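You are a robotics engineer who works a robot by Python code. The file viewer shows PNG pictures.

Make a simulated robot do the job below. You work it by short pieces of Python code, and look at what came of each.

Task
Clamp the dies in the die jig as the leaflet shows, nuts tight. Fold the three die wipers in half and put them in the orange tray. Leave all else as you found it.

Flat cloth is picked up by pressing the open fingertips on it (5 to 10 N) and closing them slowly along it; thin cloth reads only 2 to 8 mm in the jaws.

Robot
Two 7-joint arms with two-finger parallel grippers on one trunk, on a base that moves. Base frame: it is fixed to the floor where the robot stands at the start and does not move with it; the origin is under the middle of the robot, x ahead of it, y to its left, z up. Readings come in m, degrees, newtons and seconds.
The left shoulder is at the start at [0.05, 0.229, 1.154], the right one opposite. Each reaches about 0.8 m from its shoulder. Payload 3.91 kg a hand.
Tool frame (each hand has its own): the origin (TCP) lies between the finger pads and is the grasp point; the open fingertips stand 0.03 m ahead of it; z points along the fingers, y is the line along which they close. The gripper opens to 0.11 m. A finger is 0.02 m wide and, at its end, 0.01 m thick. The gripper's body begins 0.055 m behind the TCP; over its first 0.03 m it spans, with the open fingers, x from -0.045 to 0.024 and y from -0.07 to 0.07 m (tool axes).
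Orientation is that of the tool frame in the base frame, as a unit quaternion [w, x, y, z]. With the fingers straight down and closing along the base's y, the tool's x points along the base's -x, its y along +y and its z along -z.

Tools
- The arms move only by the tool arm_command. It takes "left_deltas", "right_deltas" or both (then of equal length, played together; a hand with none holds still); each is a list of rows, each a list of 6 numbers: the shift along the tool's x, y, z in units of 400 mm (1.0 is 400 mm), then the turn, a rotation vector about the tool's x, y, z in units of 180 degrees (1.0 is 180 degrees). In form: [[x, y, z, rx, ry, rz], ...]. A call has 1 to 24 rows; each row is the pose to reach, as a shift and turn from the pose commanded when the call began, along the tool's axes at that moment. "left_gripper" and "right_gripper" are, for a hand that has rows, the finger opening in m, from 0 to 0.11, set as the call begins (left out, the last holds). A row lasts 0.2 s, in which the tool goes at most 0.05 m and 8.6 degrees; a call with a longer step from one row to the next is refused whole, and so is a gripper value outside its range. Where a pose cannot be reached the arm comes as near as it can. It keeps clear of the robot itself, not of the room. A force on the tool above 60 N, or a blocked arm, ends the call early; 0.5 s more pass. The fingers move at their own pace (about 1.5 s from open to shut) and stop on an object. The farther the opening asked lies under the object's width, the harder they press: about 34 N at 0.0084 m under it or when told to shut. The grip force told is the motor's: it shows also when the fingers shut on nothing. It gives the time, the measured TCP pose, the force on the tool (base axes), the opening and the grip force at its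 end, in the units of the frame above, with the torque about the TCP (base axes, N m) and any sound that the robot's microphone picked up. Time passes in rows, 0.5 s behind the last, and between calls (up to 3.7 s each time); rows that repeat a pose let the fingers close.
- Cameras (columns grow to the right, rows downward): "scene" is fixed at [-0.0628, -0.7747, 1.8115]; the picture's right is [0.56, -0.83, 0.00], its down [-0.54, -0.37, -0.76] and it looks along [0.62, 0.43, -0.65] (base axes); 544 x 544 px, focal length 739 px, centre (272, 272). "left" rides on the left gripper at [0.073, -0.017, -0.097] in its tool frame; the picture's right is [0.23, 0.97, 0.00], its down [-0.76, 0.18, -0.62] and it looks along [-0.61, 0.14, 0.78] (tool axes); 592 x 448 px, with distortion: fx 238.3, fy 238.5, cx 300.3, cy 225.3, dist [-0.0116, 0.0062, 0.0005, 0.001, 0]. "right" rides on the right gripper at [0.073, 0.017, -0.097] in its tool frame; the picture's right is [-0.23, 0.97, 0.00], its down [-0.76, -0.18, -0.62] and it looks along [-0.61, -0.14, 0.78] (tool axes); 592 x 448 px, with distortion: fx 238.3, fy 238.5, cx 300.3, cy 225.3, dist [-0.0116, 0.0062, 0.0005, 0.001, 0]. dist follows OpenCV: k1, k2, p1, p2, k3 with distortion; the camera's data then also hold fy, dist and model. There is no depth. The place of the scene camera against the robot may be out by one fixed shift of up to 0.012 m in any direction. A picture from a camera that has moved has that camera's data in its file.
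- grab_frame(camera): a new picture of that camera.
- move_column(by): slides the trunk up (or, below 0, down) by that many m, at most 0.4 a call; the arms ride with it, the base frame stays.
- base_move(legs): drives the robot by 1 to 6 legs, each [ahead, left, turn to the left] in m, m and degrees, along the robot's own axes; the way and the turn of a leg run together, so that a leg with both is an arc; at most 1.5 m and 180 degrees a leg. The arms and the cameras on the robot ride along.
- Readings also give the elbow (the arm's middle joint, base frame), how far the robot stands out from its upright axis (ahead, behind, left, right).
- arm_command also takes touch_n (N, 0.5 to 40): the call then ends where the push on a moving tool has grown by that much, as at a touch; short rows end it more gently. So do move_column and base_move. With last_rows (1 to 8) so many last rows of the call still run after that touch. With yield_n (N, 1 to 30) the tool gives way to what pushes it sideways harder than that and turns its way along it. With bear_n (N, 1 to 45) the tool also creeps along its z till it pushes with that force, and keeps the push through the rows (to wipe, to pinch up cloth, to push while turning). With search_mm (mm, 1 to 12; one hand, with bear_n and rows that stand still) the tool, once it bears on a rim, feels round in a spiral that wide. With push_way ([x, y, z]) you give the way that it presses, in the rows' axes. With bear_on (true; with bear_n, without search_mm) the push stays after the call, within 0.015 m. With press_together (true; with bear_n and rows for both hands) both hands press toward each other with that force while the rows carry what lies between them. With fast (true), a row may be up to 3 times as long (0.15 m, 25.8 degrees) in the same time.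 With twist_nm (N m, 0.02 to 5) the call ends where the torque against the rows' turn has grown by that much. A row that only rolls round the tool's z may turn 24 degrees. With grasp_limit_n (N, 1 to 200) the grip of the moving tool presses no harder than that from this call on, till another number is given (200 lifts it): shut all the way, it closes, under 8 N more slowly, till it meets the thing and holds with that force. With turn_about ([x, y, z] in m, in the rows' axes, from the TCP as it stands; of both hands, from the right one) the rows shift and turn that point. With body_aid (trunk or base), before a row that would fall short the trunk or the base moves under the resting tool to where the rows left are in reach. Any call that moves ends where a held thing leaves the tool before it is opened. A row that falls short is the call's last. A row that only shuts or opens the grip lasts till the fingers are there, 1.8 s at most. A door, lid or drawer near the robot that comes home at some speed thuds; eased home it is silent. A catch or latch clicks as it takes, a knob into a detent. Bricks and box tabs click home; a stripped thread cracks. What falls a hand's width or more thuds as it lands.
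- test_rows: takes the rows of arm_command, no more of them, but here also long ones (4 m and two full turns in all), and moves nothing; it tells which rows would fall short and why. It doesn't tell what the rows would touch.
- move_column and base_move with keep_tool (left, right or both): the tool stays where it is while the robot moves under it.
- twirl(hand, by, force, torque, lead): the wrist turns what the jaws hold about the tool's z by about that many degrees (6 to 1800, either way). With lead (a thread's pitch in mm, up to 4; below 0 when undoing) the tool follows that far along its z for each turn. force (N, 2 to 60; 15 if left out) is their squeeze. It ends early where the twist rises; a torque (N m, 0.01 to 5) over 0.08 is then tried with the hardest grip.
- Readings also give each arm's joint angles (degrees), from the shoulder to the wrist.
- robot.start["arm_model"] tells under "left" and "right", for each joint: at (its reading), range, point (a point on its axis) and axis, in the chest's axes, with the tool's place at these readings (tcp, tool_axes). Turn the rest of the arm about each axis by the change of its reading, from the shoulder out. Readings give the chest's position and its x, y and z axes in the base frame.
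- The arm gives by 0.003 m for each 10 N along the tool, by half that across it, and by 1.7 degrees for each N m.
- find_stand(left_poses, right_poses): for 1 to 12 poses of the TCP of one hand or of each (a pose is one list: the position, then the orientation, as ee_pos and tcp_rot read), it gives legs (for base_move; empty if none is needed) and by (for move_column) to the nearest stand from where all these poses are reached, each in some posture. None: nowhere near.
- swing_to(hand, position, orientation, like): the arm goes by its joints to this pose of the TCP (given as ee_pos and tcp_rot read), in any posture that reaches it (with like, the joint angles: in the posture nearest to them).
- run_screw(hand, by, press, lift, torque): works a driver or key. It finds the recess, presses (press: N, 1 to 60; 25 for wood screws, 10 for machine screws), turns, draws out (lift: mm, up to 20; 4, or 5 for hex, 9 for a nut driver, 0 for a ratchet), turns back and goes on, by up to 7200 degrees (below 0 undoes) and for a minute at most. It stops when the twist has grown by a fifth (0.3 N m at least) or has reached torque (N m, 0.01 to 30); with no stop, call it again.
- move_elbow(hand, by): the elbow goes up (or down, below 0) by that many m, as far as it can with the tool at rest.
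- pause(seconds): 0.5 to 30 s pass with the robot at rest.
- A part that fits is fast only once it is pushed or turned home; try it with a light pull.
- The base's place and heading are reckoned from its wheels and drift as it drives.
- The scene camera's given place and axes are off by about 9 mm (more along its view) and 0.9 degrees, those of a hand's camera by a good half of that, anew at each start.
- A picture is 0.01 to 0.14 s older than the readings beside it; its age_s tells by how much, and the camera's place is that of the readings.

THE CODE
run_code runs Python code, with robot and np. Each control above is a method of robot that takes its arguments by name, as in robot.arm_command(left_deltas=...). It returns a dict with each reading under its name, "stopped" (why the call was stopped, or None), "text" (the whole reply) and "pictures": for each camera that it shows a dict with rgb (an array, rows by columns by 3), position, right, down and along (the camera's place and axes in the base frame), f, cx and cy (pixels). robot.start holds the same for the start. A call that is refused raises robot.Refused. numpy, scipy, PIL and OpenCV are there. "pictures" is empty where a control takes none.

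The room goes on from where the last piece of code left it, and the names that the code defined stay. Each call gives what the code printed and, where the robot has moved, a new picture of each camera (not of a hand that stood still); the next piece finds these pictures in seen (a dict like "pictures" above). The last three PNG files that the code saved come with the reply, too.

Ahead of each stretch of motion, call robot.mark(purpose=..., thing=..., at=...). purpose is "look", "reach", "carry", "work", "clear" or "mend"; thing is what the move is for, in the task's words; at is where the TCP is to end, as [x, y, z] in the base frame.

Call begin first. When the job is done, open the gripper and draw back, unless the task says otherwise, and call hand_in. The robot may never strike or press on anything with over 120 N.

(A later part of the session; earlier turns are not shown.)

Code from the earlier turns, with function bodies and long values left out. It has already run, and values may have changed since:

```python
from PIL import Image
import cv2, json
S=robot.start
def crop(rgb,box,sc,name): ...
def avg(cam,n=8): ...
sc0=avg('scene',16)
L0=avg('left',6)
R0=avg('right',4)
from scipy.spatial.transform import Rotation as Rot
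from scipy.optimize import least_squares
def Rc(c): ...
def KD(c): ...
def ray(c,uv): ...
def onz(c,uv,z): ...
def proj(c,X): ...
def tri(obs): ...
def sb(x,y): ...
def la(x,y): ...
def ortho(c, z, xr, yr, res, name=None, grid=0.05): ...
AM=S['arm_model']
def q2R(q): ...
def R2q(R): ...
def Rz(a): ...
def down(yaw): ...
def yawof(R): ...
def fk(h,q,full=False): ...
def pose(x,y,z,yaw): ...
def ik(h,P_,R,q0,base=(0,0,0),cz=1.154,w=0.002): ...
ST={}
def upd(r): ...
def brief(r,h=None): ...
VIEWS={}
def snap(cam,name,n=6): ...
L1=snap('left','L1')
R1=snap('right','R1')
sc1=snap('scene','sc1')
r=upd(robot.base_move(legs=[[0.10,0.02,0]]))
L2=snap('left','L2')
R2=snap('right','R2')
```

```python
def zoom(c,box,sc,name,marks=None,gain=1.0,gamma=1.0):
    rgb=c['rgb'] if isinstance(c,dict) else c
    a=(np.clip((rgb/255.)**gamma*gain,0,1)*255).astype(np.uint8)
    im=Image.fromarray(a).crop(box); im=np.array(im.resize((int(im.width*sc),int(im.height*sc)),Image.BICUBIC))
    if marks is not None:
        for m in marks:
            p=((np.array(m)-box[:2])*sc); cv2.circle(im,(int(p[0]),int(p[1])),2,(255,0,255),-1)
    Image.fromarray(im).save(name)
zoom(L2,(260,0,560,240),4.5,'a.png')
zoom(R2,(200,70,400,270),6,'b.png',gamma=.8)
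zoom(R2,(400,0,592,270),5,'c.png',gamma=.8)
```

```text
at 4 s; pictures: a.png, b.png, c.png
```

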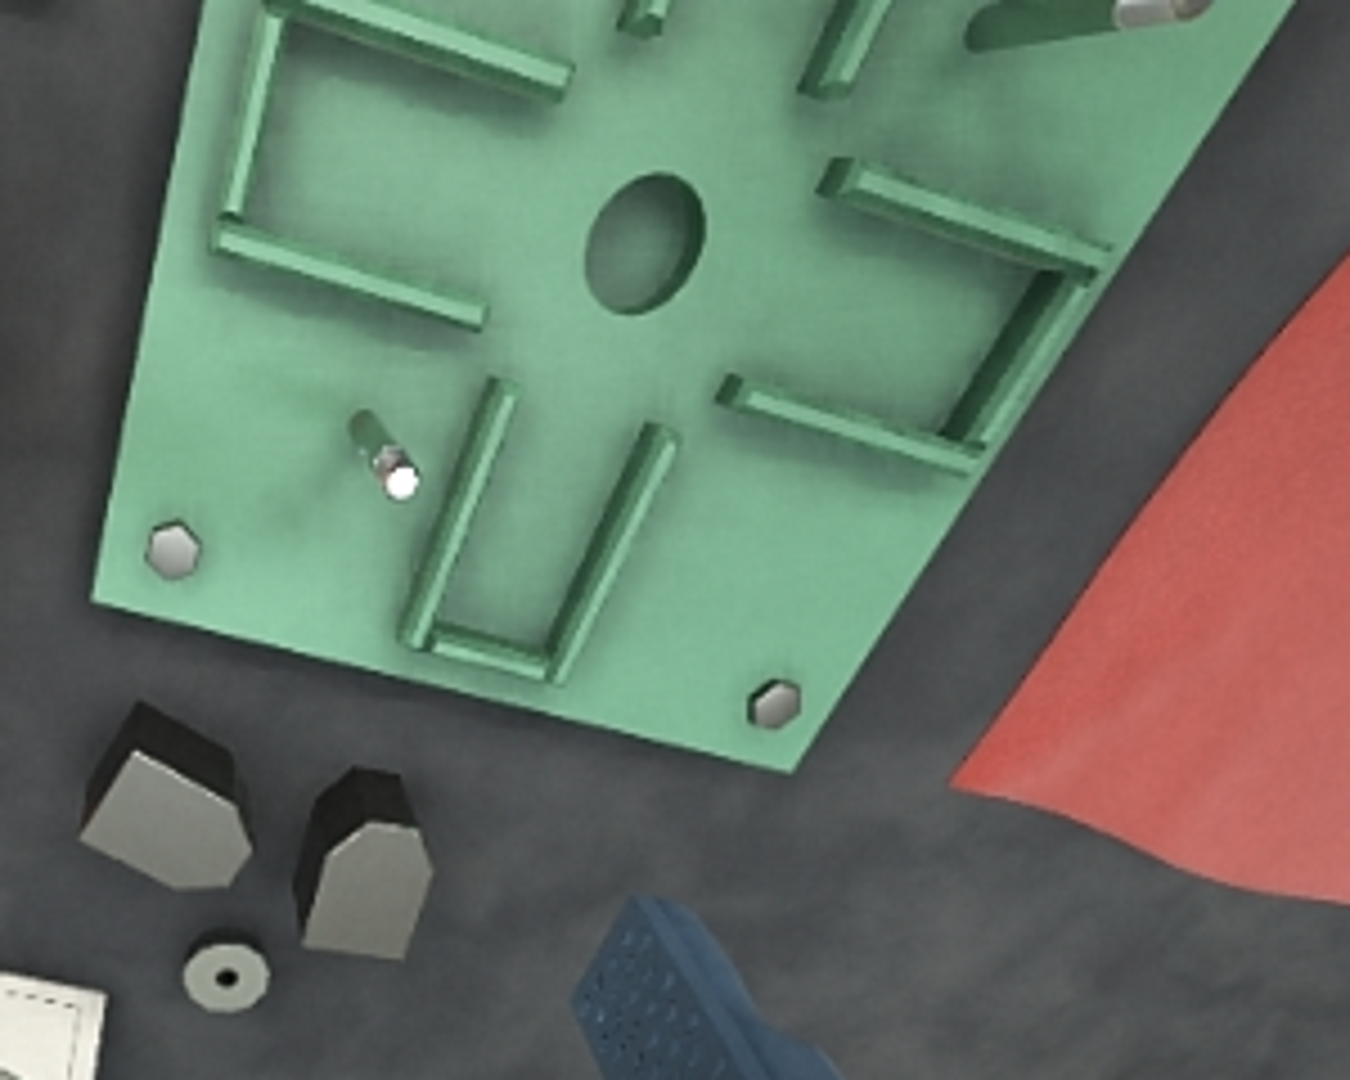

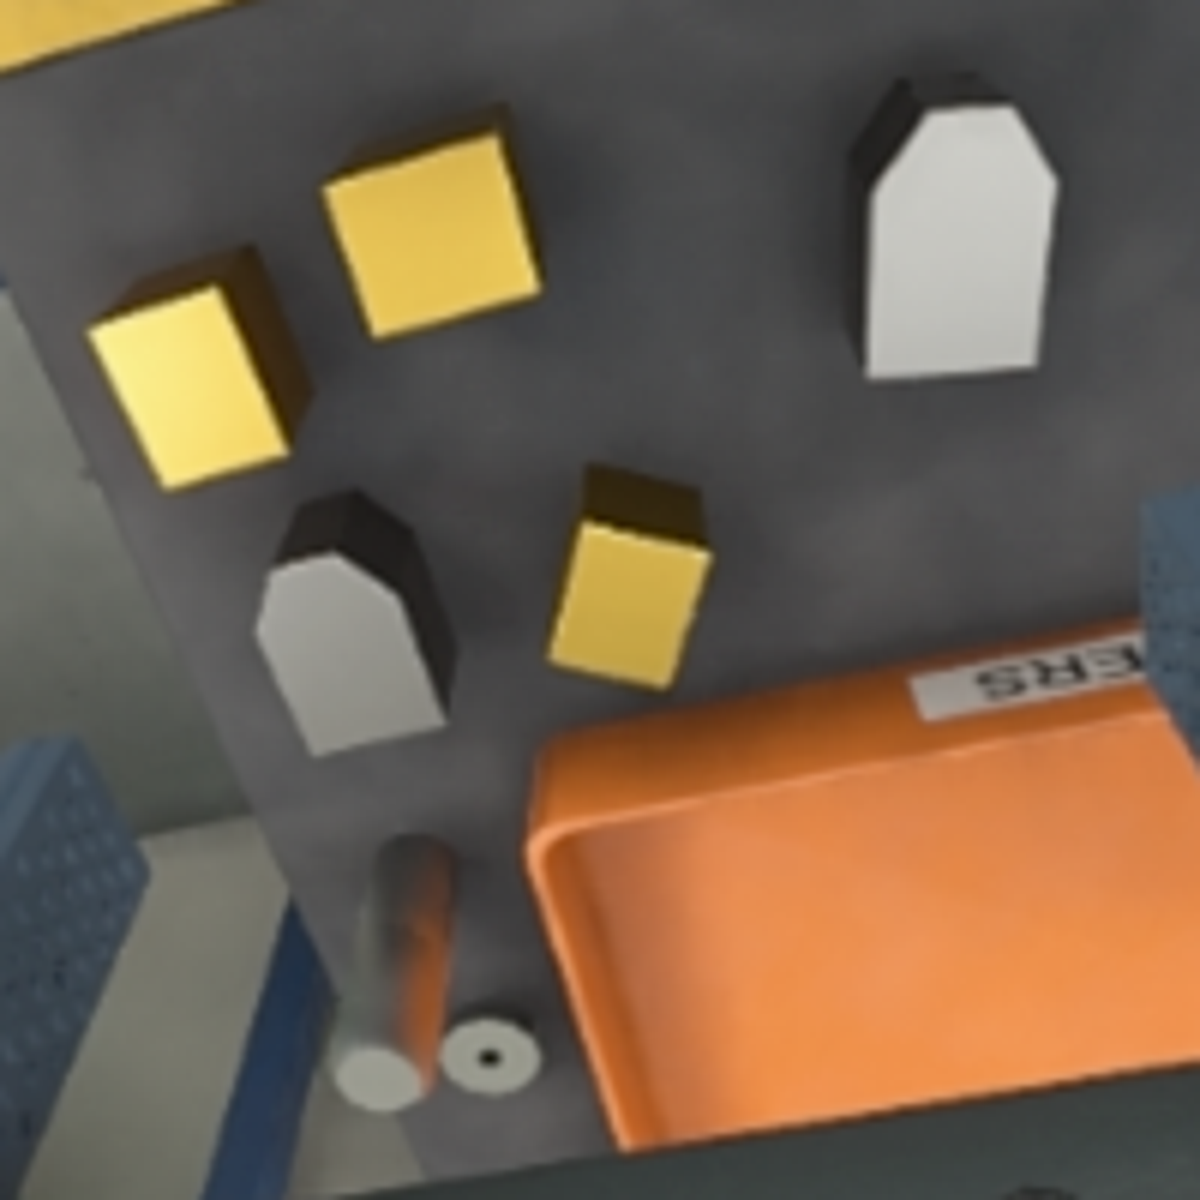

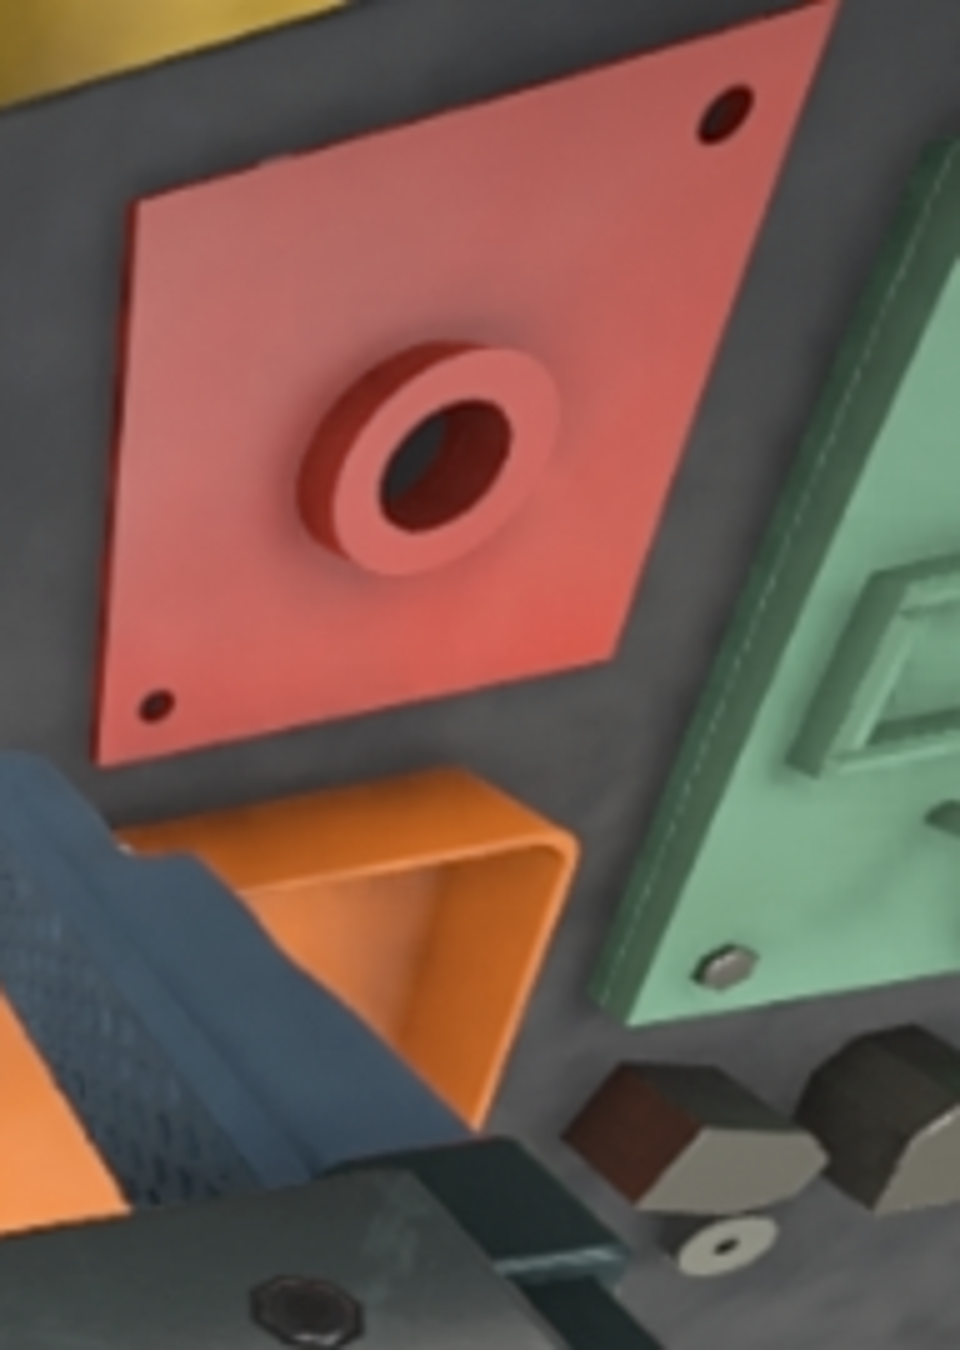

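```python
sc0['cam']='scene'; VIEWS['sc0']=sc0
PAR={};PRI={}
def par(n,v,s): PAR[n]=float(v); PRI[n]=(float(v),float(s))
for h in('left','right','scene'):
    for i in range(3):
        par(f'{h}_t{i}',0,.004 if h!='scene' else .015); par(f'{h}_r{i}',0,.006 if h!='scene' else .012)
for st in '01':
    par('st%s_x'%st,0,.004);par('st%s_y'%st,0,.004);par('st%s_a'%st,0,.005)
for n,v in dict(zt=.875,zj=.895,JH=.115,BB=.095,bh=.004,ss=.053,sh=.07,DL=.05,DW=.036,DC=.014,DN=.016,DH=.045,BL=.03,BW=.036,BH=.04,CH=.067,CT=.005,cs=.053,CB=.025,PH=.09,NH=.015).items(): par(n,v,.03)
OBJ0=dict(jig=(.785,.055,-10),cov=(.67,-.14,-10),D1=(.65,-.297,163),D2=(.68,-.45,176),D3=(.99,.015,180),D4=(.935,-.065,62),b1=(.67,-.385,42),b2=(.58,-.39,-5),b3=(.58,-.445,85),b4=(.9,-.51,80),pin=(.74,-.48,0),n1=(.8,-.5,0),n2=(1.01,-.025,0))
for n,(x,y,a) in OBJ0.items(): par(n+'_x',x,.1);par(n+'_y',y,.1);par(n+'_a',np.radians(a),.5)
def W(p,o,x,y,z):
    c,s=np.cos(p[o+'_a']),np.sin(p[o+'_a']); return np.array([p[o+'_x']+c*x-s*y,p[o+'_y']+s*x+c*y,z])
SG=dict(NL=(-1,1),NR=(-1,-1),FL=(1,1),FR=(1,-1))
def point(p,n):
    o,k=n.split('.')
    if o=='jig':
        if k=='hole': return W(p,o,0,0,p['zj'])
        sx,sy=SG[k[1:]]
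        r_,z={'c':(p['JH'],0),'b':(p['BB'],p['bh']),'t':(p['ss'],p['sh']),'f':(p['ss'],0)}[k[0]]
        return W(p,o,sx*r_,sy*r_,p['zj']+z)
    if o=='cov':
        if k=='boss': return W(p,o,0,0,p['zt']+p['CB'])
        sx,sy=SG[k[1:]]; r_=p['CH'] if k[0]=='c' else p['cs']
        return W(p,o,sx*r_,sy*r_,p['zt']+p['CT'])
    if o[0]=='D':
        sy=1 if k[1]=='+' else -1
        x,y={'b':(0,p['DW']/2),'s':(p['DL']-p['DC'],p['DW']/2),'n':(p['DL'],p['DN']/2)}[k[0]]
        return W(p,o,x,sy*y,p['zt']+(p['DH'] if len(k)==2 else 0))
    if o[0]=='b':
        sx,sy=SG[k[:2]]; return W(p,o,sx*p['BL']/2,sy*p['BW']/2,p['zt']+(p['BH'] if len(k)==2 else 0))
    if o=='pin': return W(p,o,0,0,p['zt']+p['PH'])
    return W(p,o,0,0,p['zt']+p['NH'])
def cam(v,p=None):
    p=PAR if p is None else p
    c=VIEWS[v] if isinstance(v,str) else v; h=c['cam']
    R=Rc(c); t=np.array(c['position'],float)
    dt=np.array([p[f'{h}_t{i}'] for i in range(3)]); dr=np.array([p[f'{h}_r{i}'] for i in range(3)])
    t=t+(c['tR']@dt if h!='scene' else dt); R=R@Rot.from_rotvec(dr).as_matrix()
    if isinstance(v,str):
        if v in('L0','R0','L1','R1'):
            st=v[1]; B=Rz(np.degrees(p['st%s_a'%st])); o=np.array([0.0 if st=='0' else .285,0,0])
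            t=B@(t-o)+o+[p['st%s_x'%st],p['st%s_y'%st],0]; R=B@R
        if v+'_vt0' in p:
            dR=Rot.from_rotvec([p[f'{v}_vr{i}'] for i in range(3)]).as_matrix()
            t=dR@(t-c['tp'])+c['tp']+[p[f'{v}_vt{i}'] for i in range(3)]; R=dR@R
    q={k:c[k] for k in('f','cx','cy','fy','dist','rgb','cam','tp','tR') if k in c}
    q.update(position=t,right=R[:,0],down=R[:,1],along=R[:,2],R=R); return q
def fproj(c,X):
    Y=(np.atleast_2d(X)-c['position'])@c['R']; D=c.get('dist',np.zeros(5))
    x=Y[:,0]/Y[:,2];y=Y[:,1]/Y[:,2];r2=x*x+y*y;k=1+D[0]*r2+D[1]*r2*r2
    return np.stack([c['f']*(x*k+2*D[2]*x*y+D[3]*(r2+2*x*x))+c['cx'],c.get('fy',c['f'])*(y*k+D[2]*(r2+2*y*y)+2*D[3]*x*y)+c['cy']],-1)
OBS=[]
def add(v,org,sc,d):
    for n,uv in d.items(): OBS.append((v,n,np.array(org)+np.array(uv)/sc))
def addbox(v,org,sc,o,pts):
    c=cam(v)
    for uv in pts:
        uv=np.array(org)+np.array(uv)/sc
        X=[onz(c,np.array(org)+np.array(u)/sc,.915) for u in pts]; ctr=np.mean(X,0)
        l=Rz(-np.degrees(PAR[o+'_a']))@(onz(c,uv,.915)-ctr)
        OBS.append((v,o+'.'+('F' if l[0]>0 else 'N')+('L' if l[1]>0 else 'R'),uv))
add('sc0',(80,160),5,{'jig.cNL':(66,373),'jig.cFL':(497,141),'jig.cFR':(863,373),'jig.cNR':(429,643),'jig.bNL':(132,364),'jig.bFL':(491,172),'jig.bFR':(793,365),'jig.bNR':(433,585),'jig.hole':(464,372),'jig.tNL':(262,243),'jig.tFR':(641,249),'jig.fNL':(279,371),'jig.fFR':(648,372),'cov.cNL':(423,757),'cov.cFL':(694,579),'cov.cFR':(943,756),'cov.cNR':(671,947),'cov.hNL':(479,754),'cov.hFR':(887,754),'cov.boss':(682,719),'D3.b-':(803,121),'D3.b+':(862,153),'D4.b+':(886,279),'D4.b-':(961,255),'D4.b+0':(888,348),'D4.b-0':(960,323),'n2.t':(947,176)})
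add('sc0',(230,270),4.5,{'D1.b-':(199,299),'D1.b+':(257,357),'D1.s-':(126,342),'D1.s+':(184,394),'D1.n-':(110,373),'D1.n+':(135,395),'D2.b-':(590,429),'D2.b+':(666,481),'pin.t':(789,285),'n1.t':(858,324)})
for o,pts in dict(b1=[(388,367),(475,345),(508,401),(420,423)],b2=[(319,493),(396,549),(339,596),(264,543)],b3=[(485,559),(553,606),(490,666),(421,620)],b4=[(1025,111),(1083,153),(1027,192),(969,154)]).items(): addbox('sc0',(230,270),4.5,o,pts)
add('sc0',(230,270),4.5,{'b2.NR0':(335,661),'b3.NL0':(482,732)})
for o,pts in dict(b2=[(322,187),(497,131),(541,292),(375,340)],b3=[(88,331),(218,285),(290,453),(166,491)],b1=[(583,520),(712,552),(668,690),(548,659)]).items(): addbox('R2',(200,70),6,o,pts)
add('R2',(200,70),6,{'D1.n+':(927,110),'D1.n-':(1012,104),'D1.s+':(873,192),'D1.s-':(1058,182),'D1.b+':(867,380),'D1.b-':(1038,367),'D2.n+':(273,571),'D2.n-':(336,551),'D2.s+':(256,632),'D2.s-':(402,600),'D2.b+':(315,757),'D2.b-':(446,721),'pin.t':(378,1078),'n1.t':(490,1057)})
add('R2',(400,0),5,{'cov.cNR':(137,204),'cov.cFR':(101,767),'cov.cFL':(612,657),'cov.hNL':(725,114),'cov.hFR':(157,705),'cov.boss':(446,465),'jig.cFR':(628,1026),'jig.bFR':(728,966),'n2.t':(726,1245),'D4.b+':(700,1128),'D4.b-':(637,1202),'D4.b+0':(624,1061),'D4.b-0':(563,1135)})
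add('R1',(200,0),3.3,{'cov.cNR':(780,411),'cov.cNL':(1152,327),'cov.cFL':(1043,627),'cov.hNL':(1095,377),'cov.boss':(947,544),'D1.b+':(548,646),'D1.b-':(628,640),'D2.b+':(275,796),'D2.b-':(339,782),'jig.cFR':(1057,810),'jig.bFR':(1109,781)})
for o,pts in dict(b2=[(305,571),(385,548),(400,609),(322,629)],b3=[(191,625),(255,604),(276,670),(219,688)],b1=[(409,698),(469,713),(446,769),(391,757)]).items(): addbox('R1',(200,0),3.3,o,pts)
add('L1',(240,0),4,{'jig.cNR':(339,36),'jig.cNL':(1112,294),'jig.cFR':(165,796),'jig.bNR':(390,158),'jig.bNL':(1010,352),'jig.bFR':(224,768),'jig.hole':(562,583),'jig.tNL':(903,524),'jig.tFR':(384,782),'jig.fNL':(793,464),'jig.fFR':(362,690),'cov.cFL':(136,429),'D4.b+':(199,902),'D4.b-':(158,957),'D4.b+0':(202,847),'D3.b+':(326,1030),'D3.b-':(403,1036),'D3.n+':(365,948),'D3.n-':(402,950),'n2.t':(268,1036)})
add('L2',(260,0),4.5,{'jig.cFR':(92,600),'jig.cFL':(792,772),'jig.bFR':(173,551),'jig.bFL':(776,706),'jig.hole':(645,243),'jig.tFR':(401,483),'jig.fFR':(364,425),'jig.fNL':(985,33),'D4.b+':(138,751),'D4.b-':(81,836),'D4.n+':(252,848),'D4.n-':(230,884),'D4.b+0':(140,700),'D3.b+':(304,945),'D3.b-':(403,959),'D3.n+':(367,823),'D3.n-':(416,828),'D3.s+':(327,856),'D3.s-':(433,871),'n2.t':(227,977)})
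add('L0',(0,80),2.4,{'jig.bNR':(591,364),'jig.bNL':(819,437),'jig.cNR':(571,334),'cov.cNR':(319,195),'cov.cNL':(539,268),'cov.cFL':(502,404)})
def ba(show=True):
    names=list(PAR); x0=np.array([PAR[n] for n in names]); m=np.array([PRI[n][0] for n in names]); s=np.array([PRI[n][1] for n in names])
    vs=sorted({o[0] for o in OBS}); ns=sorted({o[1] for o in OBS})
    def res(x):
        p=dict(zip(names,x)); C={v:cam(v,p) for v in vs}; X={n:point(p,n) for n in ns}; out=[]
        for v in vs:
            ob=[o for o in OBS if o[0]==v]
            out.append(((fproj(C[v],np.array([X[o[1]] for o in ob]))-np.array([o[2] for o in ob]))/.35).ravel())
        return np.r_[np.concatenate(out),(x-m)/s]
    r=least_squares(res,x0,x_scale=s,loss='soft_l1',f_scale=2)
    PAR.update(zip(names,map(float,r.x))); sd=np.sqrt(np.diag(np.linalg.inv(r.jac.T@r.jac)))
    e=[(np.linalg.norm(fproj(cam(v),point(PAR,n))[0]-uv),v,n) for v,n,uv in OBS]
    print('rms',np.sqrt(np.mean([a[0]**2 for a in e])),[(round(a,1),b,c) for a,b,c in sorted(e)[::-1][:8]])
    if show: print('; '.join('%s %.4f±%.4f'%(n,PAR[n],d) if not n.endswith('_a') else '%s %.1f°'%(n,np.degrees(PAR[n])) for n,d in zip(names,sd)))
ba()
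```

```text
rms 0.46740236625416437 [(np.float64(1.5), 'R1', 'b3.FL'), (np.float64(1.3), 'L1', 'D3.n+'), (np.float64(1.2), 'L2', 'jig.fNL'), (np.float64(1.1), 'L1', 'D3.n-'), (np.float64(1.1), 'R2', 'D4.b+'), (np.float64(1.1), 'R1', 'b1.NL'), (np.float64(1.0), 'L0', 'cov.cNL'), (np.float64(1.0), 'R1', 'b3.FR')]
left_t0 -0.0002±0.0030; left_r0 -0.0002±0.0020; left_t1 -0.0050±0.0041; left_r1 0.0042±0.0030; left_t2 0.0012±0.0029; left_r2 -0.0049±0.0034; right_t0 0.0001±0.0029; right_r0 -0.0074±0.0022; right_t1 0.0058±0.0037; right_r1 0.0018±0.0028; right_t2 -0.0023±0.0029; right_r2 0.0032±0.0032; scene_t0 -0.0019±0.0066; scene_r0 -0.0138±0.0017; scene_t1 -0.0014±0.0062; scene_r1 0.0081±0.0032; scene_t2 -0.0005±0.0061; scene_r2 -0.0078±0.0029; st0_x -0.0023±0.0028; st0_y 0.0036±0.0023; st0_a -0.0°; st1_x -0.0000±0.0008; st1_y 0.0003±0.0005; st1_a 0.0°; zt 0.8471±0.0041; zj 0.8657±0.0040; JH 0.1147±0.0009; BB 0.0951±0.0008; bh 0.0031±0.0003; ss 0.0531±0.0004; sh 0.0640±0.0007; DL 0.0494±0.0005; DW 0.0353±0.0004; DC 0.0140±0.0003; DN 0.0156±0.0004; DH 0.0369±0.0005; BL 0.0301±0.0003; BW 0.0359±0.0003; BH 0.0371±0.0006; CH 0.0680±0.0006; CT 0.0058±0.0006; cs 0.0531±0.0004; CB 0.0240±0.0008; PH 0.0895±0.0013; NH 0.0148±0.0008; jig_x 0.7989±0.0033; jig_y 0.0459±0.0044; jig_a -10.0°; cov_x 0.6839±0.0029; cov_y -0.1543±0.0037; cov_a -9.8°; D1_x 0.6614±0.0028; D1_y -0.3105±0.0036; D1_a 161.2°; D2_x 0.6923±0.0030; D2_y -0.4656±0.0039; D2_a 171.3°; D3_x 0.9992±0.0041; D3_y 0.0053±0.0045; D3_a 176.1°; D4_x 0.9451±0.0038; D4_y -0.0802±0.0041; D4_a 62.7°; b1_x 0.6837±0.0029; b1_y -0.3944±0.0037; b1_a 52.8°; b2_x 0.5944±0.0029; b2_y -0.3988±0.0037; b2_a -8.3°; b3_x 0.6004±0.0030; b3_y -0.4602±0.0039; b3_a 82.8°; b4_x 0.9240±0.0039; b4_y -0.5206±0.0042; b4_a 75.1°; pin_x 0.7534±0.0033; pin_y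 -0.4926±0.0040; pin_a 0.0°; n1_x 0.8202±0.0035; n1_y -0.4998±0.0041; n1_a -0.0°; n2_x 1.0287±0.0044; n2_y -0.0351±0.0044; n2_a 0.0°
at 4 s; pictures: none, as the robot has not moved
```

```python
def ortho2(c,ctr,yaw,z,half,res,name=None,grid=0.01,gamma=1.,polys=None):
    if np.isscalar(half): half=(half,half)
    a=np.arange(half[0],-half[0],-res)-res/2; b=np.arange(half[1],-half[1],-res)-res/2
    X,Y=np.meshgrid(a,b,indexing='ij'); B=Rz(yaw)
    Pw=np.stack([X,Y,np.zeros_like(X)],-1).reshape(-1,3)@B.T+[ctr[0],ctr[1],z]
    uv=fproj(c,Pw)-.5; uv[((Pw-c['position'])@c['along'])<.01]=-99
    im=cv2.remap(c['rgb'],uv[:,0].reshape(X.shape).astype(np.float32),uv[:,1].reshape(X.shape).astype(np.float32),cv2.INTER_CUBIC)
    im=(255*(im/255.)**gamma).astype(np.uint8)
    if grid:
        for k in range(-int(half[0]/grid),int(half[0]/grid)+1):
            i=int((half[0]-k*grid)/res)
            if 0<=i<im.shape[0]: im[i,::6]=(0,255,255); cv2.putText(im,'%d'%round(k*grid*1000),(2,i-2),0,0.4,(255,255,0),1)
        for k in range(-int(half[1]/grid),int(half[1]/grid)+1):
            j=int((half[1]-k*grid)/res)
            if 0<=j<im.shape[1]: im[::6,j]=(0,255,255); cv2.putText(im,'%d'%round(k*grid*1000),(j+2,12),0,0.4,(255,255,0),1)
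    if name: Image.fromarray(im).save(name)
    return im
J=lambda:(np.array([PAR['jig_x'],PAR['jig_y']]),np.degrees(PAR['jig_a']))
ortho2(cam('L1'),*J(),PAR['zj'],.12,.0002,'a.png')
ortho2(cam('L2'),*J(),PAR['zj'],.12,.0002,'b.png')
ortho2(cam('sc0'),*J(),PAR['zj'],.12,.0002,'c.png')
for v in('L1','L2','sc0'): print(Rz(-J()[1])@(cam(v)['position']-[*J()[0],PAR['zj']]))
```

```text
[-0.0876 -0.1318  0.3201]
[ 0.012  -0.1116  0.3201]
[-0.7078 -0.9594  0.9453]
at 4 s; pictures: a.png, b.png, c.png
```

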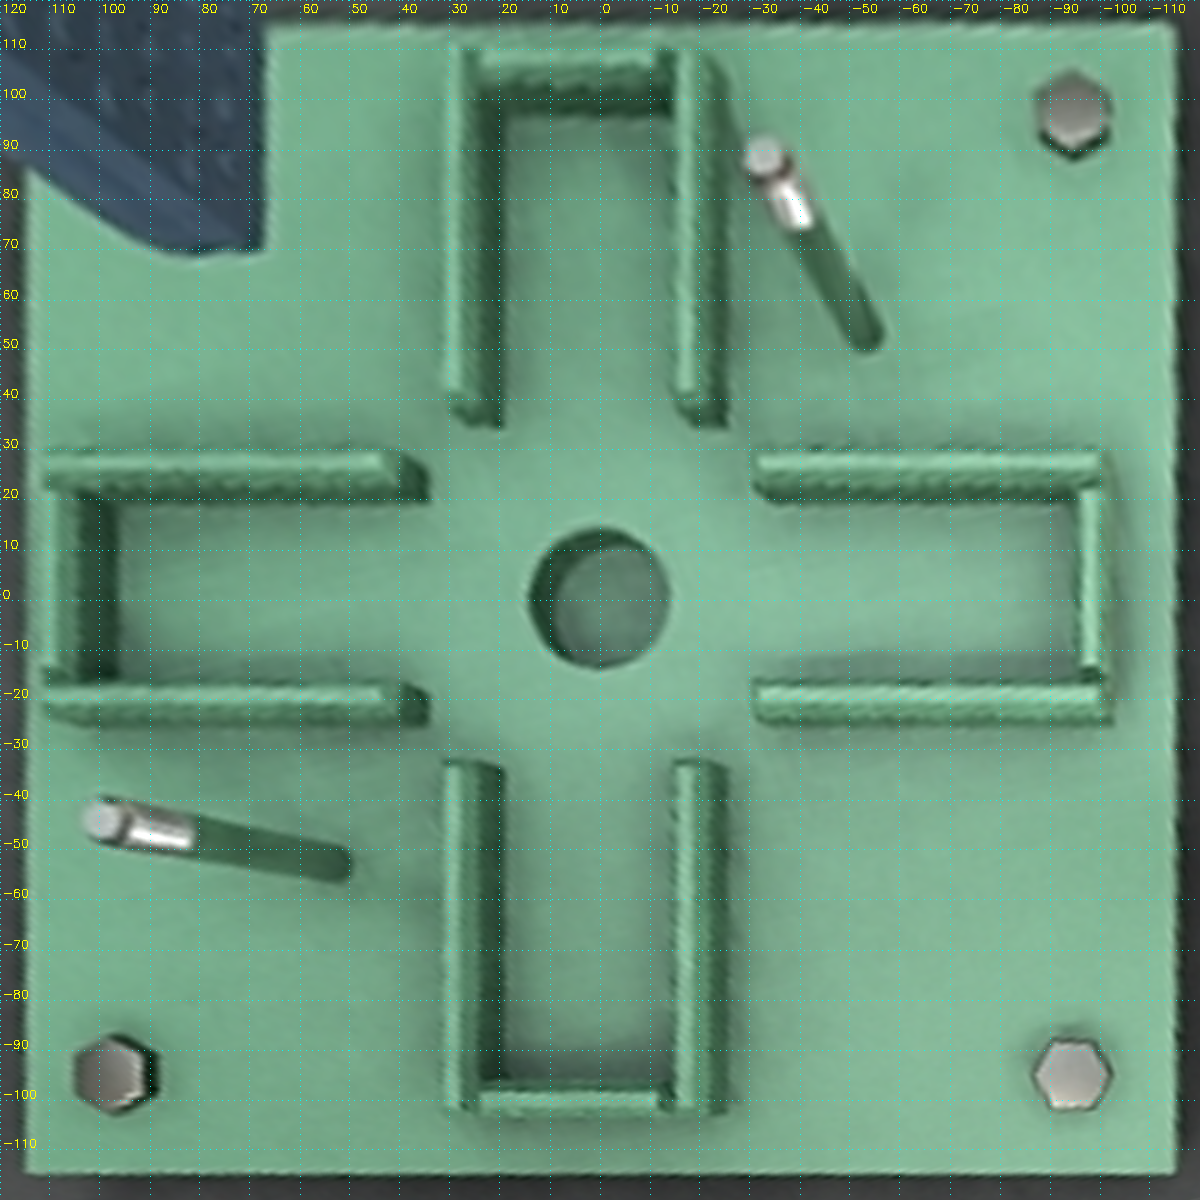

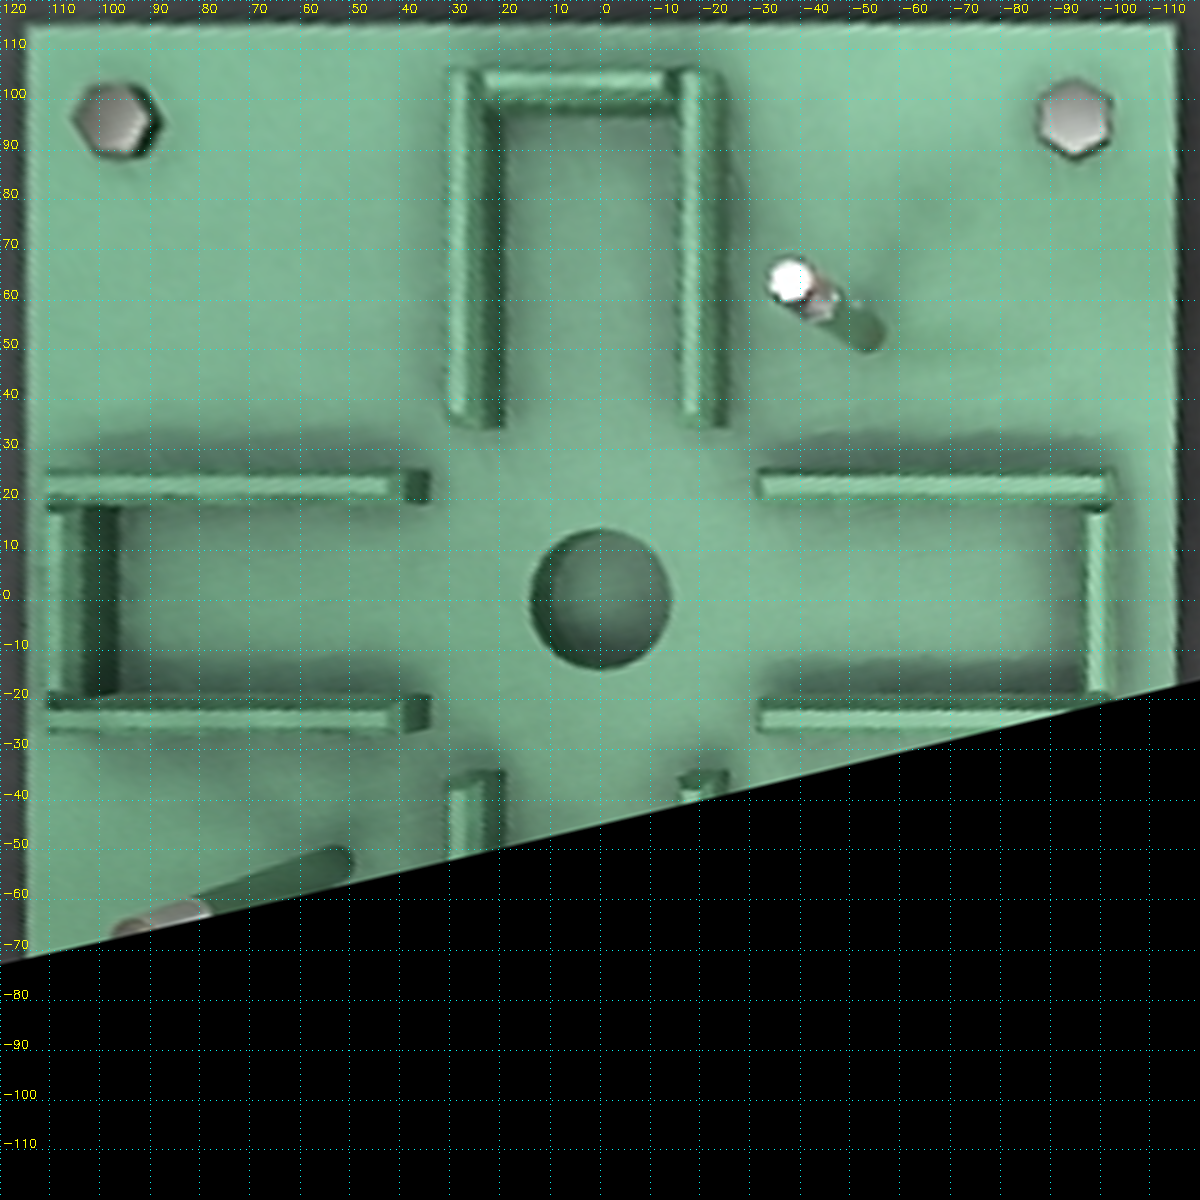

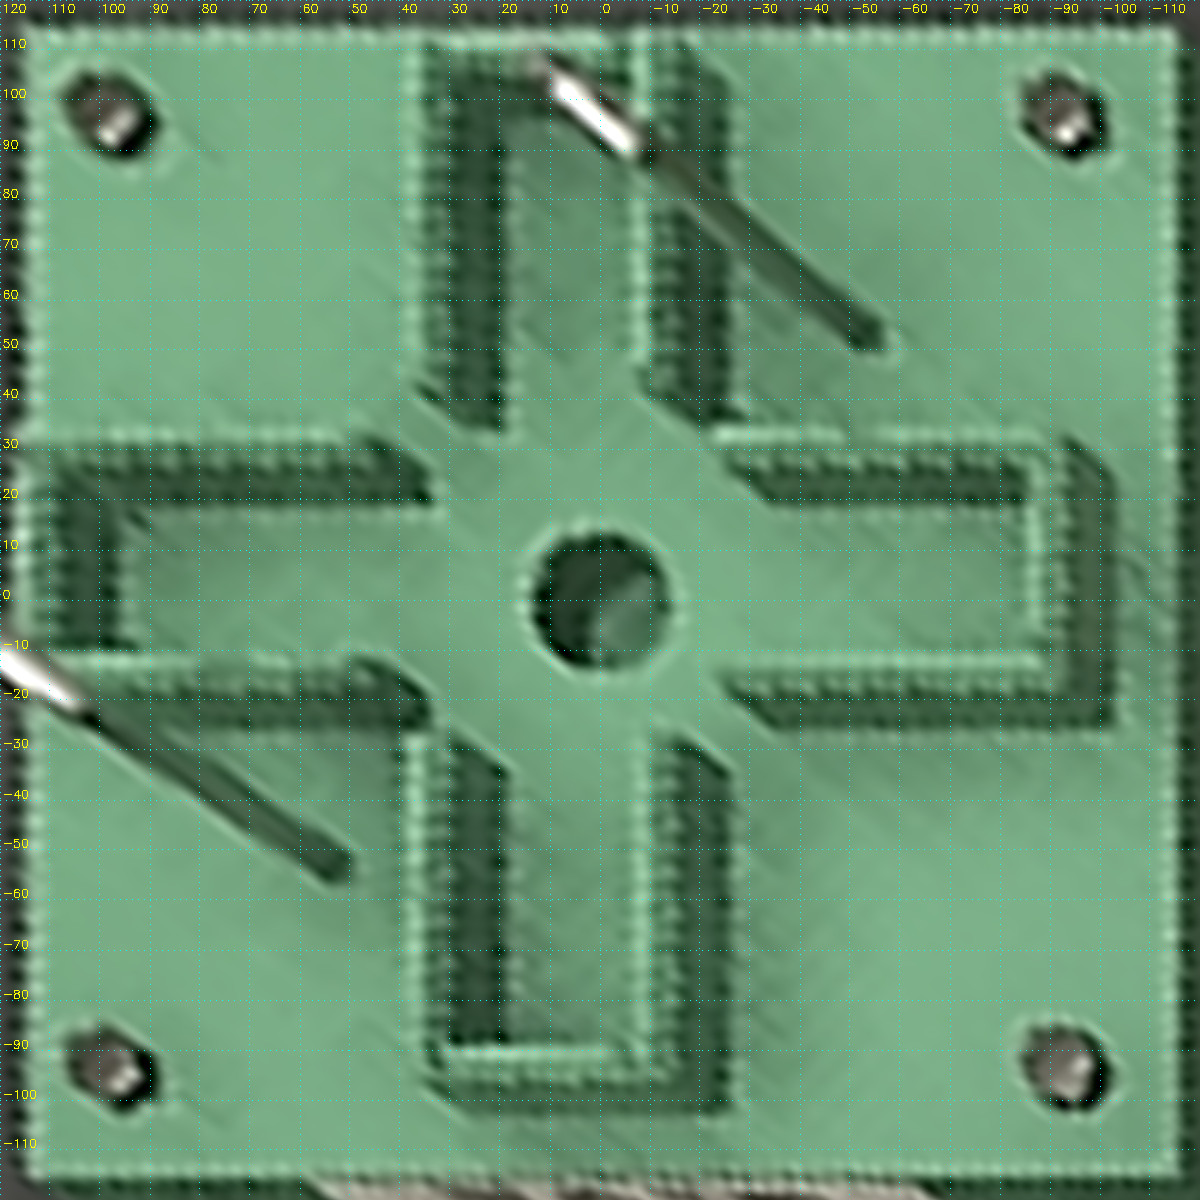

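```python
c=cam('sc2')
zoom(c,(0,300,240,544),4.5,'a.png')
im=np.array(Image.open('a.png'))
B=Rz(-10); O=np.array([.3878,.0092,0])
for z,col in((.85,(255,0,0)),(.80,(0,255,0)),(.72,(255,255,0))):
  for rad in(.12,.16):
    a=np.linspace(0,2*np.pi,80); X=np.stack([rad*np.cos(a),rad*np.sin(a),np.full_like(a,z)],-1)+O
    for uv in fproj(c,X): cv2.circle(im,(int(uv[0]*4.5),int((uv[1]-300)*4.5)),1,col,-1)
Image.fromarray(im).save('a.png')
e=[onz(c,p,.847) for p in[(333,463),(240,385)]]+[onz(cam('sc1'),(60,243),.847)]
for X in e: print(X,B.T@(X-O))
def rows_to(h,poses,P0=None,R0_=None):
    P0=np.array(ST[h+'_ee_pos']) if P0 is None else P0; R0_=q2R(ST[h+'_tcp_rot']) if R0_ is None else R0_
    return [list(map(float,np.r_[R0_.T@(np.array(p)-P0)/.4,Rot.from_matrix(R0_.T@R).as_rotvec()/np.pi])) for p,R in poses]
print(robot.test_rows(right_deltas=rows_to('right',[([.753,-.49,1.02],down(-20)),([.924,-.52,.96],down(-100)),([.924,-.52,.89],down(-105))]))['text'])
print(robot.test_rows(left_deltas=rows_to('left',[([1.0,-.035,.98],down(20)),([1.029,-.035,.88],down(40))]))['text'])
```

```text
[ 0.5287 -0.4962  0.847 ] [ 0.2266 -0.4733  0.847 ]
[ 0.571  -0.2899  0.847 ] [ 0.2323 -0.2628  0.847 ]
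[0.6616 0.2322 0.847 ] [0.2309 0.2672 0.847 ]
right hand would fall short: row 2, 3 (row 2: joint 1, 2 at its end (1 is at the shoulder); short by 0.035 m and 15.0 degrees; another posture of the arm reaches the last pose; with body_aid the robot looks for a place from which the rows are in reach)
left hand would fall short: row 2 (row 2: the arm is stretched; short by 0.012 m and 2.0 degrees; the last pose is in reach with the trunk moved by -0.05 m; with body_aid the robot looks for a place from which the rows are in reach)
at 4 s; pictures: scene, a.png
```

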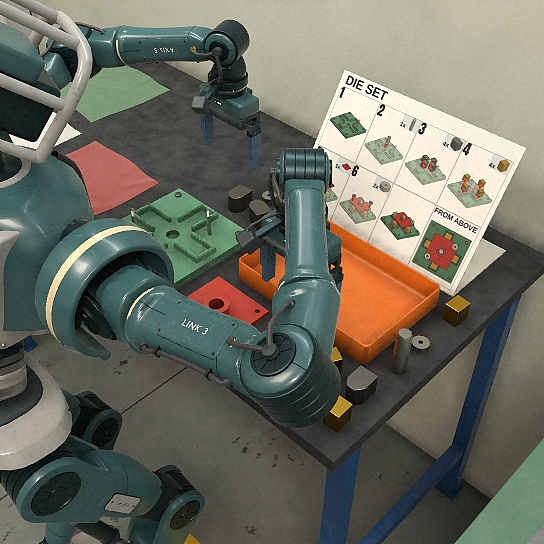

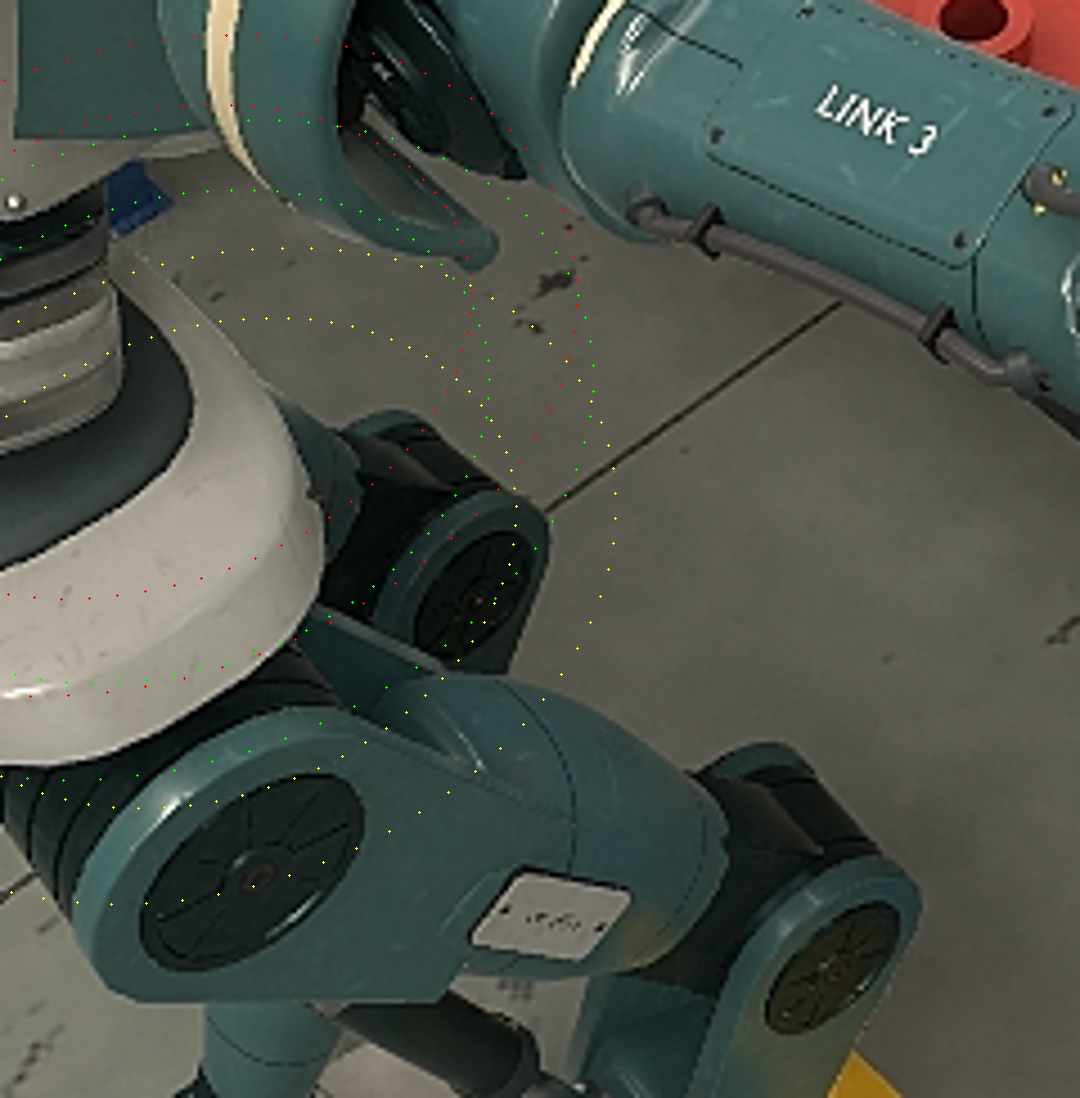

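```python
def fkj(h,q):
    m=AM[h];R=np.eye(3);t=np.zeros(3);pts=[];ax=[]
    for i in range(7):
        a=np.array(m['axis'][i]);a=a/np.linalg.norm(a);p=np.array(m['point'][i])
        pts.append(R@p+t);ax.append(R@a)
        th=np.radians(q[i]-m['at'][i]);K=np.array([[0,-a[2],a[1]],[a[2],0,-a[0]],[-a[1],a[0],0]])
        Ri=np.eye(3)+np.sin(th)*K+(1-np.cos(th))*K@K
        t=R@(p-Ri@p)+t;R=R@Ri
    return R@np.array(m['tcp'])+t,R@np.array(m['tool_axes']).T,np.array(pts),np.array(ax)
def ike(h,P_,R,ez,q0,chest,hd=-10):
    B=Rz(hd); p=B.T@(np.array(P_)-chest); Rr=B.T@R; q=np.array(q0,float)
    for it in range(60):
        a,b,pts,ax=fkj(h,q)
        e=np.r_[p-a,.3*Rot.from_matrix(Rr@b.T).as_rotvec(),.1*(ez-chest[2]-pts[3,2])]
        Jm=np.zeros((7,7))
        for i in range(7):
            Jm[:3,i]=np.cross(ax[i],a-pts[i]);Jm[3:6,i]=.3*ax[i]
            if i<3: Jm[6,i]=.1*np.cross(ax[i],pts[3]-pts[i])[2]
        dq=np.linalg.solve(Jm.T@Jm+1e-5*np.eye(7),Jm.T@e); dq*=min(1,.25/np.abs(dq).max()); q+=np.degrees(dq)
        if np.abs(dq).max()<1e-4: break
    q[6]=(q[6]+180)%360-180
    return q,np.linalg.norm(e[:3]),B@pts[3]+chest
qs=[60,45,-45,80,-80,100,-100]
print(ike('right',[.753,-.493,.98],down(-20),1.1,[50,60,-20,90,-80,100,-150],O+[0,0,1.154]))
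KEY=[('pin',.753,-.493,.93,-20),('pinhi',.753,-.493,1.03,-20),('jig',.8,.046,1.0,-10),('D1',.645,-.305,.89,-199),('D1hi',.645,-.305,.99,-199),('b2',.594,-.399,.89,-8),('b2hi',.594,-.399,.99,-8),('b4',.924,-.52,.89,-105),('b4hi',.924,-.52,.99,-105),('left',.813,.125,.91,-100),('far',.878,.032,.91,-190),('right',.785,-.033,.91,-100),('cov',.684,-.154,.885,-10)]
for dx,cz in((0,1.154),(0.02,1.154),(0.02,1.21)):
    print(dx,cz)
    for n,x,y,z,a in KEY:
        s=''
        for de in(-.09,-.03):
            q,e,el=ike('right',[x,y,z],down(a),min(z+.19+de,cz-.03),[50,60,-20,90,-80,100,-150],O+B@[dx,0,0]+[0,0,cz])
            s+=' | %s %.3f ez %.2f'%(np.round(q).astype(int),e,el[2])
        print('  %6s'%n,s)
```

```text
(array([  58.9213,   68.5167,  -47.0106,   93.9041, -100.2667,  104.1723, -150.06  ]), np.float64(9.838326899080245e-09), array([ 0.4622, -0.524 ,  1.1   ]))
0 1.154
     pin  | [  37   58  -22   94 -115  109 -155] 0.000 ez 1.03 | [  54   69  -50   94 -102   97 -150] 0.000 ez 1.09
   pinhi  | [  71   69  -53   93  -96  109 -149] 0.000 ez 1.12 | [  71   69  -53   93  -96  109 -149] 0.000 ez 1.12
     jig  | [  79   -7  -71   82 -105  108  -96] 0.000 ez 1.10 | [ 84  -5 -76  82 -99 103 -95] 0.000 ez 1.12
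      D1  | [  18   57  -25  135 -116  109   62] 0.000 ez 0.99 | [  33   67  -45  135 -110   97   67] 0.000 ez 1.05
    D1hi  | [ 54  68 -44 137 -90 107  72] 0.000 ez 1.09 | [ 69  72 -61 137 -88 101  72] 0.000 ez 1.12
      b2  | [ -18   56   18  135 -116  109 -153] 0.000 ez 0.99 | [ -27   68   20  135 -110   97 -147] 0.000 ez 1.05
    b2hi  | [ -23   76   36  136  -90  107 -142] 0.000 ez 1.09 | [ -48   81   57  136  -88  101 -143] 0.000 ez 1.12
      b4  | [  70   18    7   25 -180   95 -104] 0.003 ez 1.07 | [  71   18    6   22 -180   94 -104] 0.001 ez 1.08
    b4hi  | [  79   19    4   26 -180  106 -104] 0.001 ez 1.12 | [  80   24  -18   25 -158  104  -99] 0.000 ez 1.12
    left  | [  55  -27  -55   61 -146  111  -23] 0.000 ez 1.01 | [  72  -21  -78   61 -114   97  -12] 0.000 ez 1.07
     far  | [  58  -18  -47   60 -147  111   54] 0.000 ez 1.01 | [  73  -10  -74   60 -114   97   66] 0.000 ez 1.07
   right  | [  61    7  -68   97 -118  109  -11] 0.000 ez 1.01 | [  74   11  -82   97 -105   97   -6] 0.000 ez 1.07
     cov  | [  49   34  -64  128 -117  109  -99] 0.000 ez 0.99 | [  64   38  -80  127 -110   97  -94] 0.000 ez 1.05
0.02 1.154
     pin  | [  31   61  -18   98 -113  109 -153] 0.000 ez 1.03 | [  47   72  -44   98 -101   96 -149] 0.000 ez 1.09
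   pinhi  | [  68   72  -50   97  -95  109 -148] 0.000 ez 1.12 | [  68   72  -50   97  -95  109 -148] 0.000 ez 1.12
     jig  | [  79   -6  -72   86 -103  108  -92] 0.000 ez 1.10 | [ 84  -5 -77  86 -98 103 -91] 0.000 ez 1.12
      D1  | [  13   58  -22  139 -116  109   63] 0.000 ez 0.99 | [  27   69  -40  139 -111   97   69] 0.000 ez 1.05
    D1hi  | [ 50  70 -39 141 -89 107  74] 0.000 ez 1.09 | [ 66  75 -58 141 -87 101  74] 0.000 ez 1.12
      b2  | [ -25   55   24  138 -116  109 -154] 0.000 ez 0.99 | [ -36   66   28  138 -110   97 -148] 0.000 ez 1.05
    b2hi  | [ -36   74   49  140  -89  107 -143] 0.000 ez 1.09 | [ -60   78   70  140  -87  101 -143] 0.000 ez 1.12
      b4  | [  62   18    9   39 -180  103 -105] 0.001 ez 1.03 | [  64   29  -24   38 -145   99  -94] 0.000 ez 1.05
    b4hi  | [  73   29  -21   41 -149  111  -94] 0.000 ez 1.09 | [  81   37  -56   41 -117  102  -86] 0.000 ez 1.12
    left  | [  56  -25  -61   66 -139  110  -17] 0.000 ez 1.01 | [  72  -20  -80   66 -112   97   -7] 0.000 ez 1.07
     far  | [  59  -14  -55   66 -138  110   61] 0.000 ez 1.01 | [  73   -8  -77   66 -112   97   71] 0.000 ez 1.07
   right  | [  61    8  -69  101 -117  109   -7] 0.000 ez 1.01 | [  74   11  -83  101 -105   97   -2] 0.000 ez 1.07
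     cov  | [  48   35  -66  131 -117  109  -96] 0.000 ez 0.99 | [  64   39  -81  131 -111   97  -90] 0.000 ez 1.05
0.02 1.21
     pin  | [  21   50   -7   96 -127  110 -160] 0.000 ez 1.03 | [  29   63  -26   96 -113   97 -153] 0.000 ez 1.09
   pinhi  | [  44   67  -30   99 -104  108 -150] 0.000 ez 1.13 | [  66   75  -60   99  -95   98 -148] 0.000 ez 1.18
     jig  | [  68   -6  -70   87 -115  109  -95] 0.000 ez 1.10 | [  80   -3  -83   87 -100   96  -91] 0.000 ez 1.16
      D1  | [  -1   46  -16  134 -133  110   52] 0.000 ez 0.99 | [   9   60  -30  134 -125   98   62] 0.000 ez 1.05
    D1hi  | [  27   64  -28  141 -104  108   69] 0.000 ez 1.09 | [  48   74  -52  141 -100   96   72] 0.000 ez 1.15
      b2  | [ -23   41   18  133 -133  110 -165] 0.000 ez 0.99 | [ -30   55   16  133 -124   98 -155] 0.000 ez 1.05
    b2hi  | [ -27   64   32  140 -104  108 -147] 0.000 ez 1.09 | [ -48   73   46  140  -99   96 -145] 0.000 ez 1.15
      b4  | [  59   19    3   33 -172   94 -103] 0.011 ez 1.08 | [  61   17   10   31 -180   93 -105] 0.001 ez 1.08
    b4hi  | [  66   18    8   41 -180  108 -105] 0.000 ez 1.11 | [  74   36  -52   41 -120   98  -87] 0.000 ez 1.15
    left  | [  34  -35  -41   63 -180  110  -38] 0.000 ez 1.02 | [  59  -21  -75   63 -128   98  -13] 0.000 ez 1.07
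     far  | [  40  -28  -29   63 -180  110   39] 0.000 ez 1.01 | [  61  -10  -69   63 -128   98   65] 0.000 ez 1.07
   right  | [  48    6  -65   98 -131  110  -16] 0.000 ez 1.01 | [  62   11  -80   98 -116   97   -7] 0.000 ez 1.07
     cov  | [  32   32  -59  127 -133  110 -107] 0.000 ez 0.99 | [  49   38  -77  127 -123   98  -97] 0.000 ez 1.05
at 4 s; pictures: none, as the robot has not moved
```

```python
def draw(c,polys,box,sc,name,gamma=1.,cols=None):
    a=(np.clip((c['rgb']/255.)**gamma,0,1)*255).astype(np.uint8)
    im=Image.fromarray(a).crop(tuple(box)); im=np.array(im.resize((int(im.width*sc),int(im.height*sc)),Image.BICUBIC))
    for k,pl in enumerate(polys):
        pl=np.array(pl,float)
        if len(pl)==1: pts=pl
        else: pts=np.concatenate([np.linspace(pl[i],pl[i+1],max(2,int(np.linalg.norm(pl[i+1]-pl[i])/.001))) for i in range(len(pl)-1)])
        for uv in (fproj(c,pts)-box[:2])*sc:
            if np.abs(uv).max()<1e4: cv2.circle(im,(int(uv[0]),int(uv[1])),1 if len(pl)>1 else 3,(255,0,255) if cols is None else cols[k],-1)
    if name: Image.fromarray(im).save(name)
    return im
def rawcam(v):
    c=dict(VIEWS[v]); c['R']=Rc(c); return c
def fingers(c,w):
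    out=[]
    for s in(1,-1):
        L=[[.01,s*w/2,-.03],[.01,s*w/2,.03],[-.01,s*w/2,.03],[-.01,s*w/2,-.03]]
        out.append(np.array(L)@c['tR'].T+c['tp'])
        out.append(np.array([[.01,s*w/2,.03],[.01,s*(w/2+.01),.03],[.01,s*(w/2+.01),0]])@c['tR'].T+c['tp'])
    return out
for v,n in(('R1','a.png'),('L1','b.png')):
    c=rawcam(v); draw(c,fingers(c,.1102),(120,130,500,310),3.6,n,gamma=.7)
    print(c['tR'].T@(c['position']-c['tp']), c['tR'].T@c['R'])
```

```text
[ 0.0737  0.0175 -0.0973] [[-0.2269 -0.7614 -0.6073]
 [ 0.9739 -0.1778 -0.141 ]
 [-0.0006 -0.6234  0.7819]]
[ 0.0731 -0.0183 -0.0972] [[ 0.2257 -0.7624 -0.6065]
 [ 0.9742  0.1758  0.1416]
 [-0.0014 -0.6228  0.7824]]
at 4 s; pictures: a.png, b.png
```

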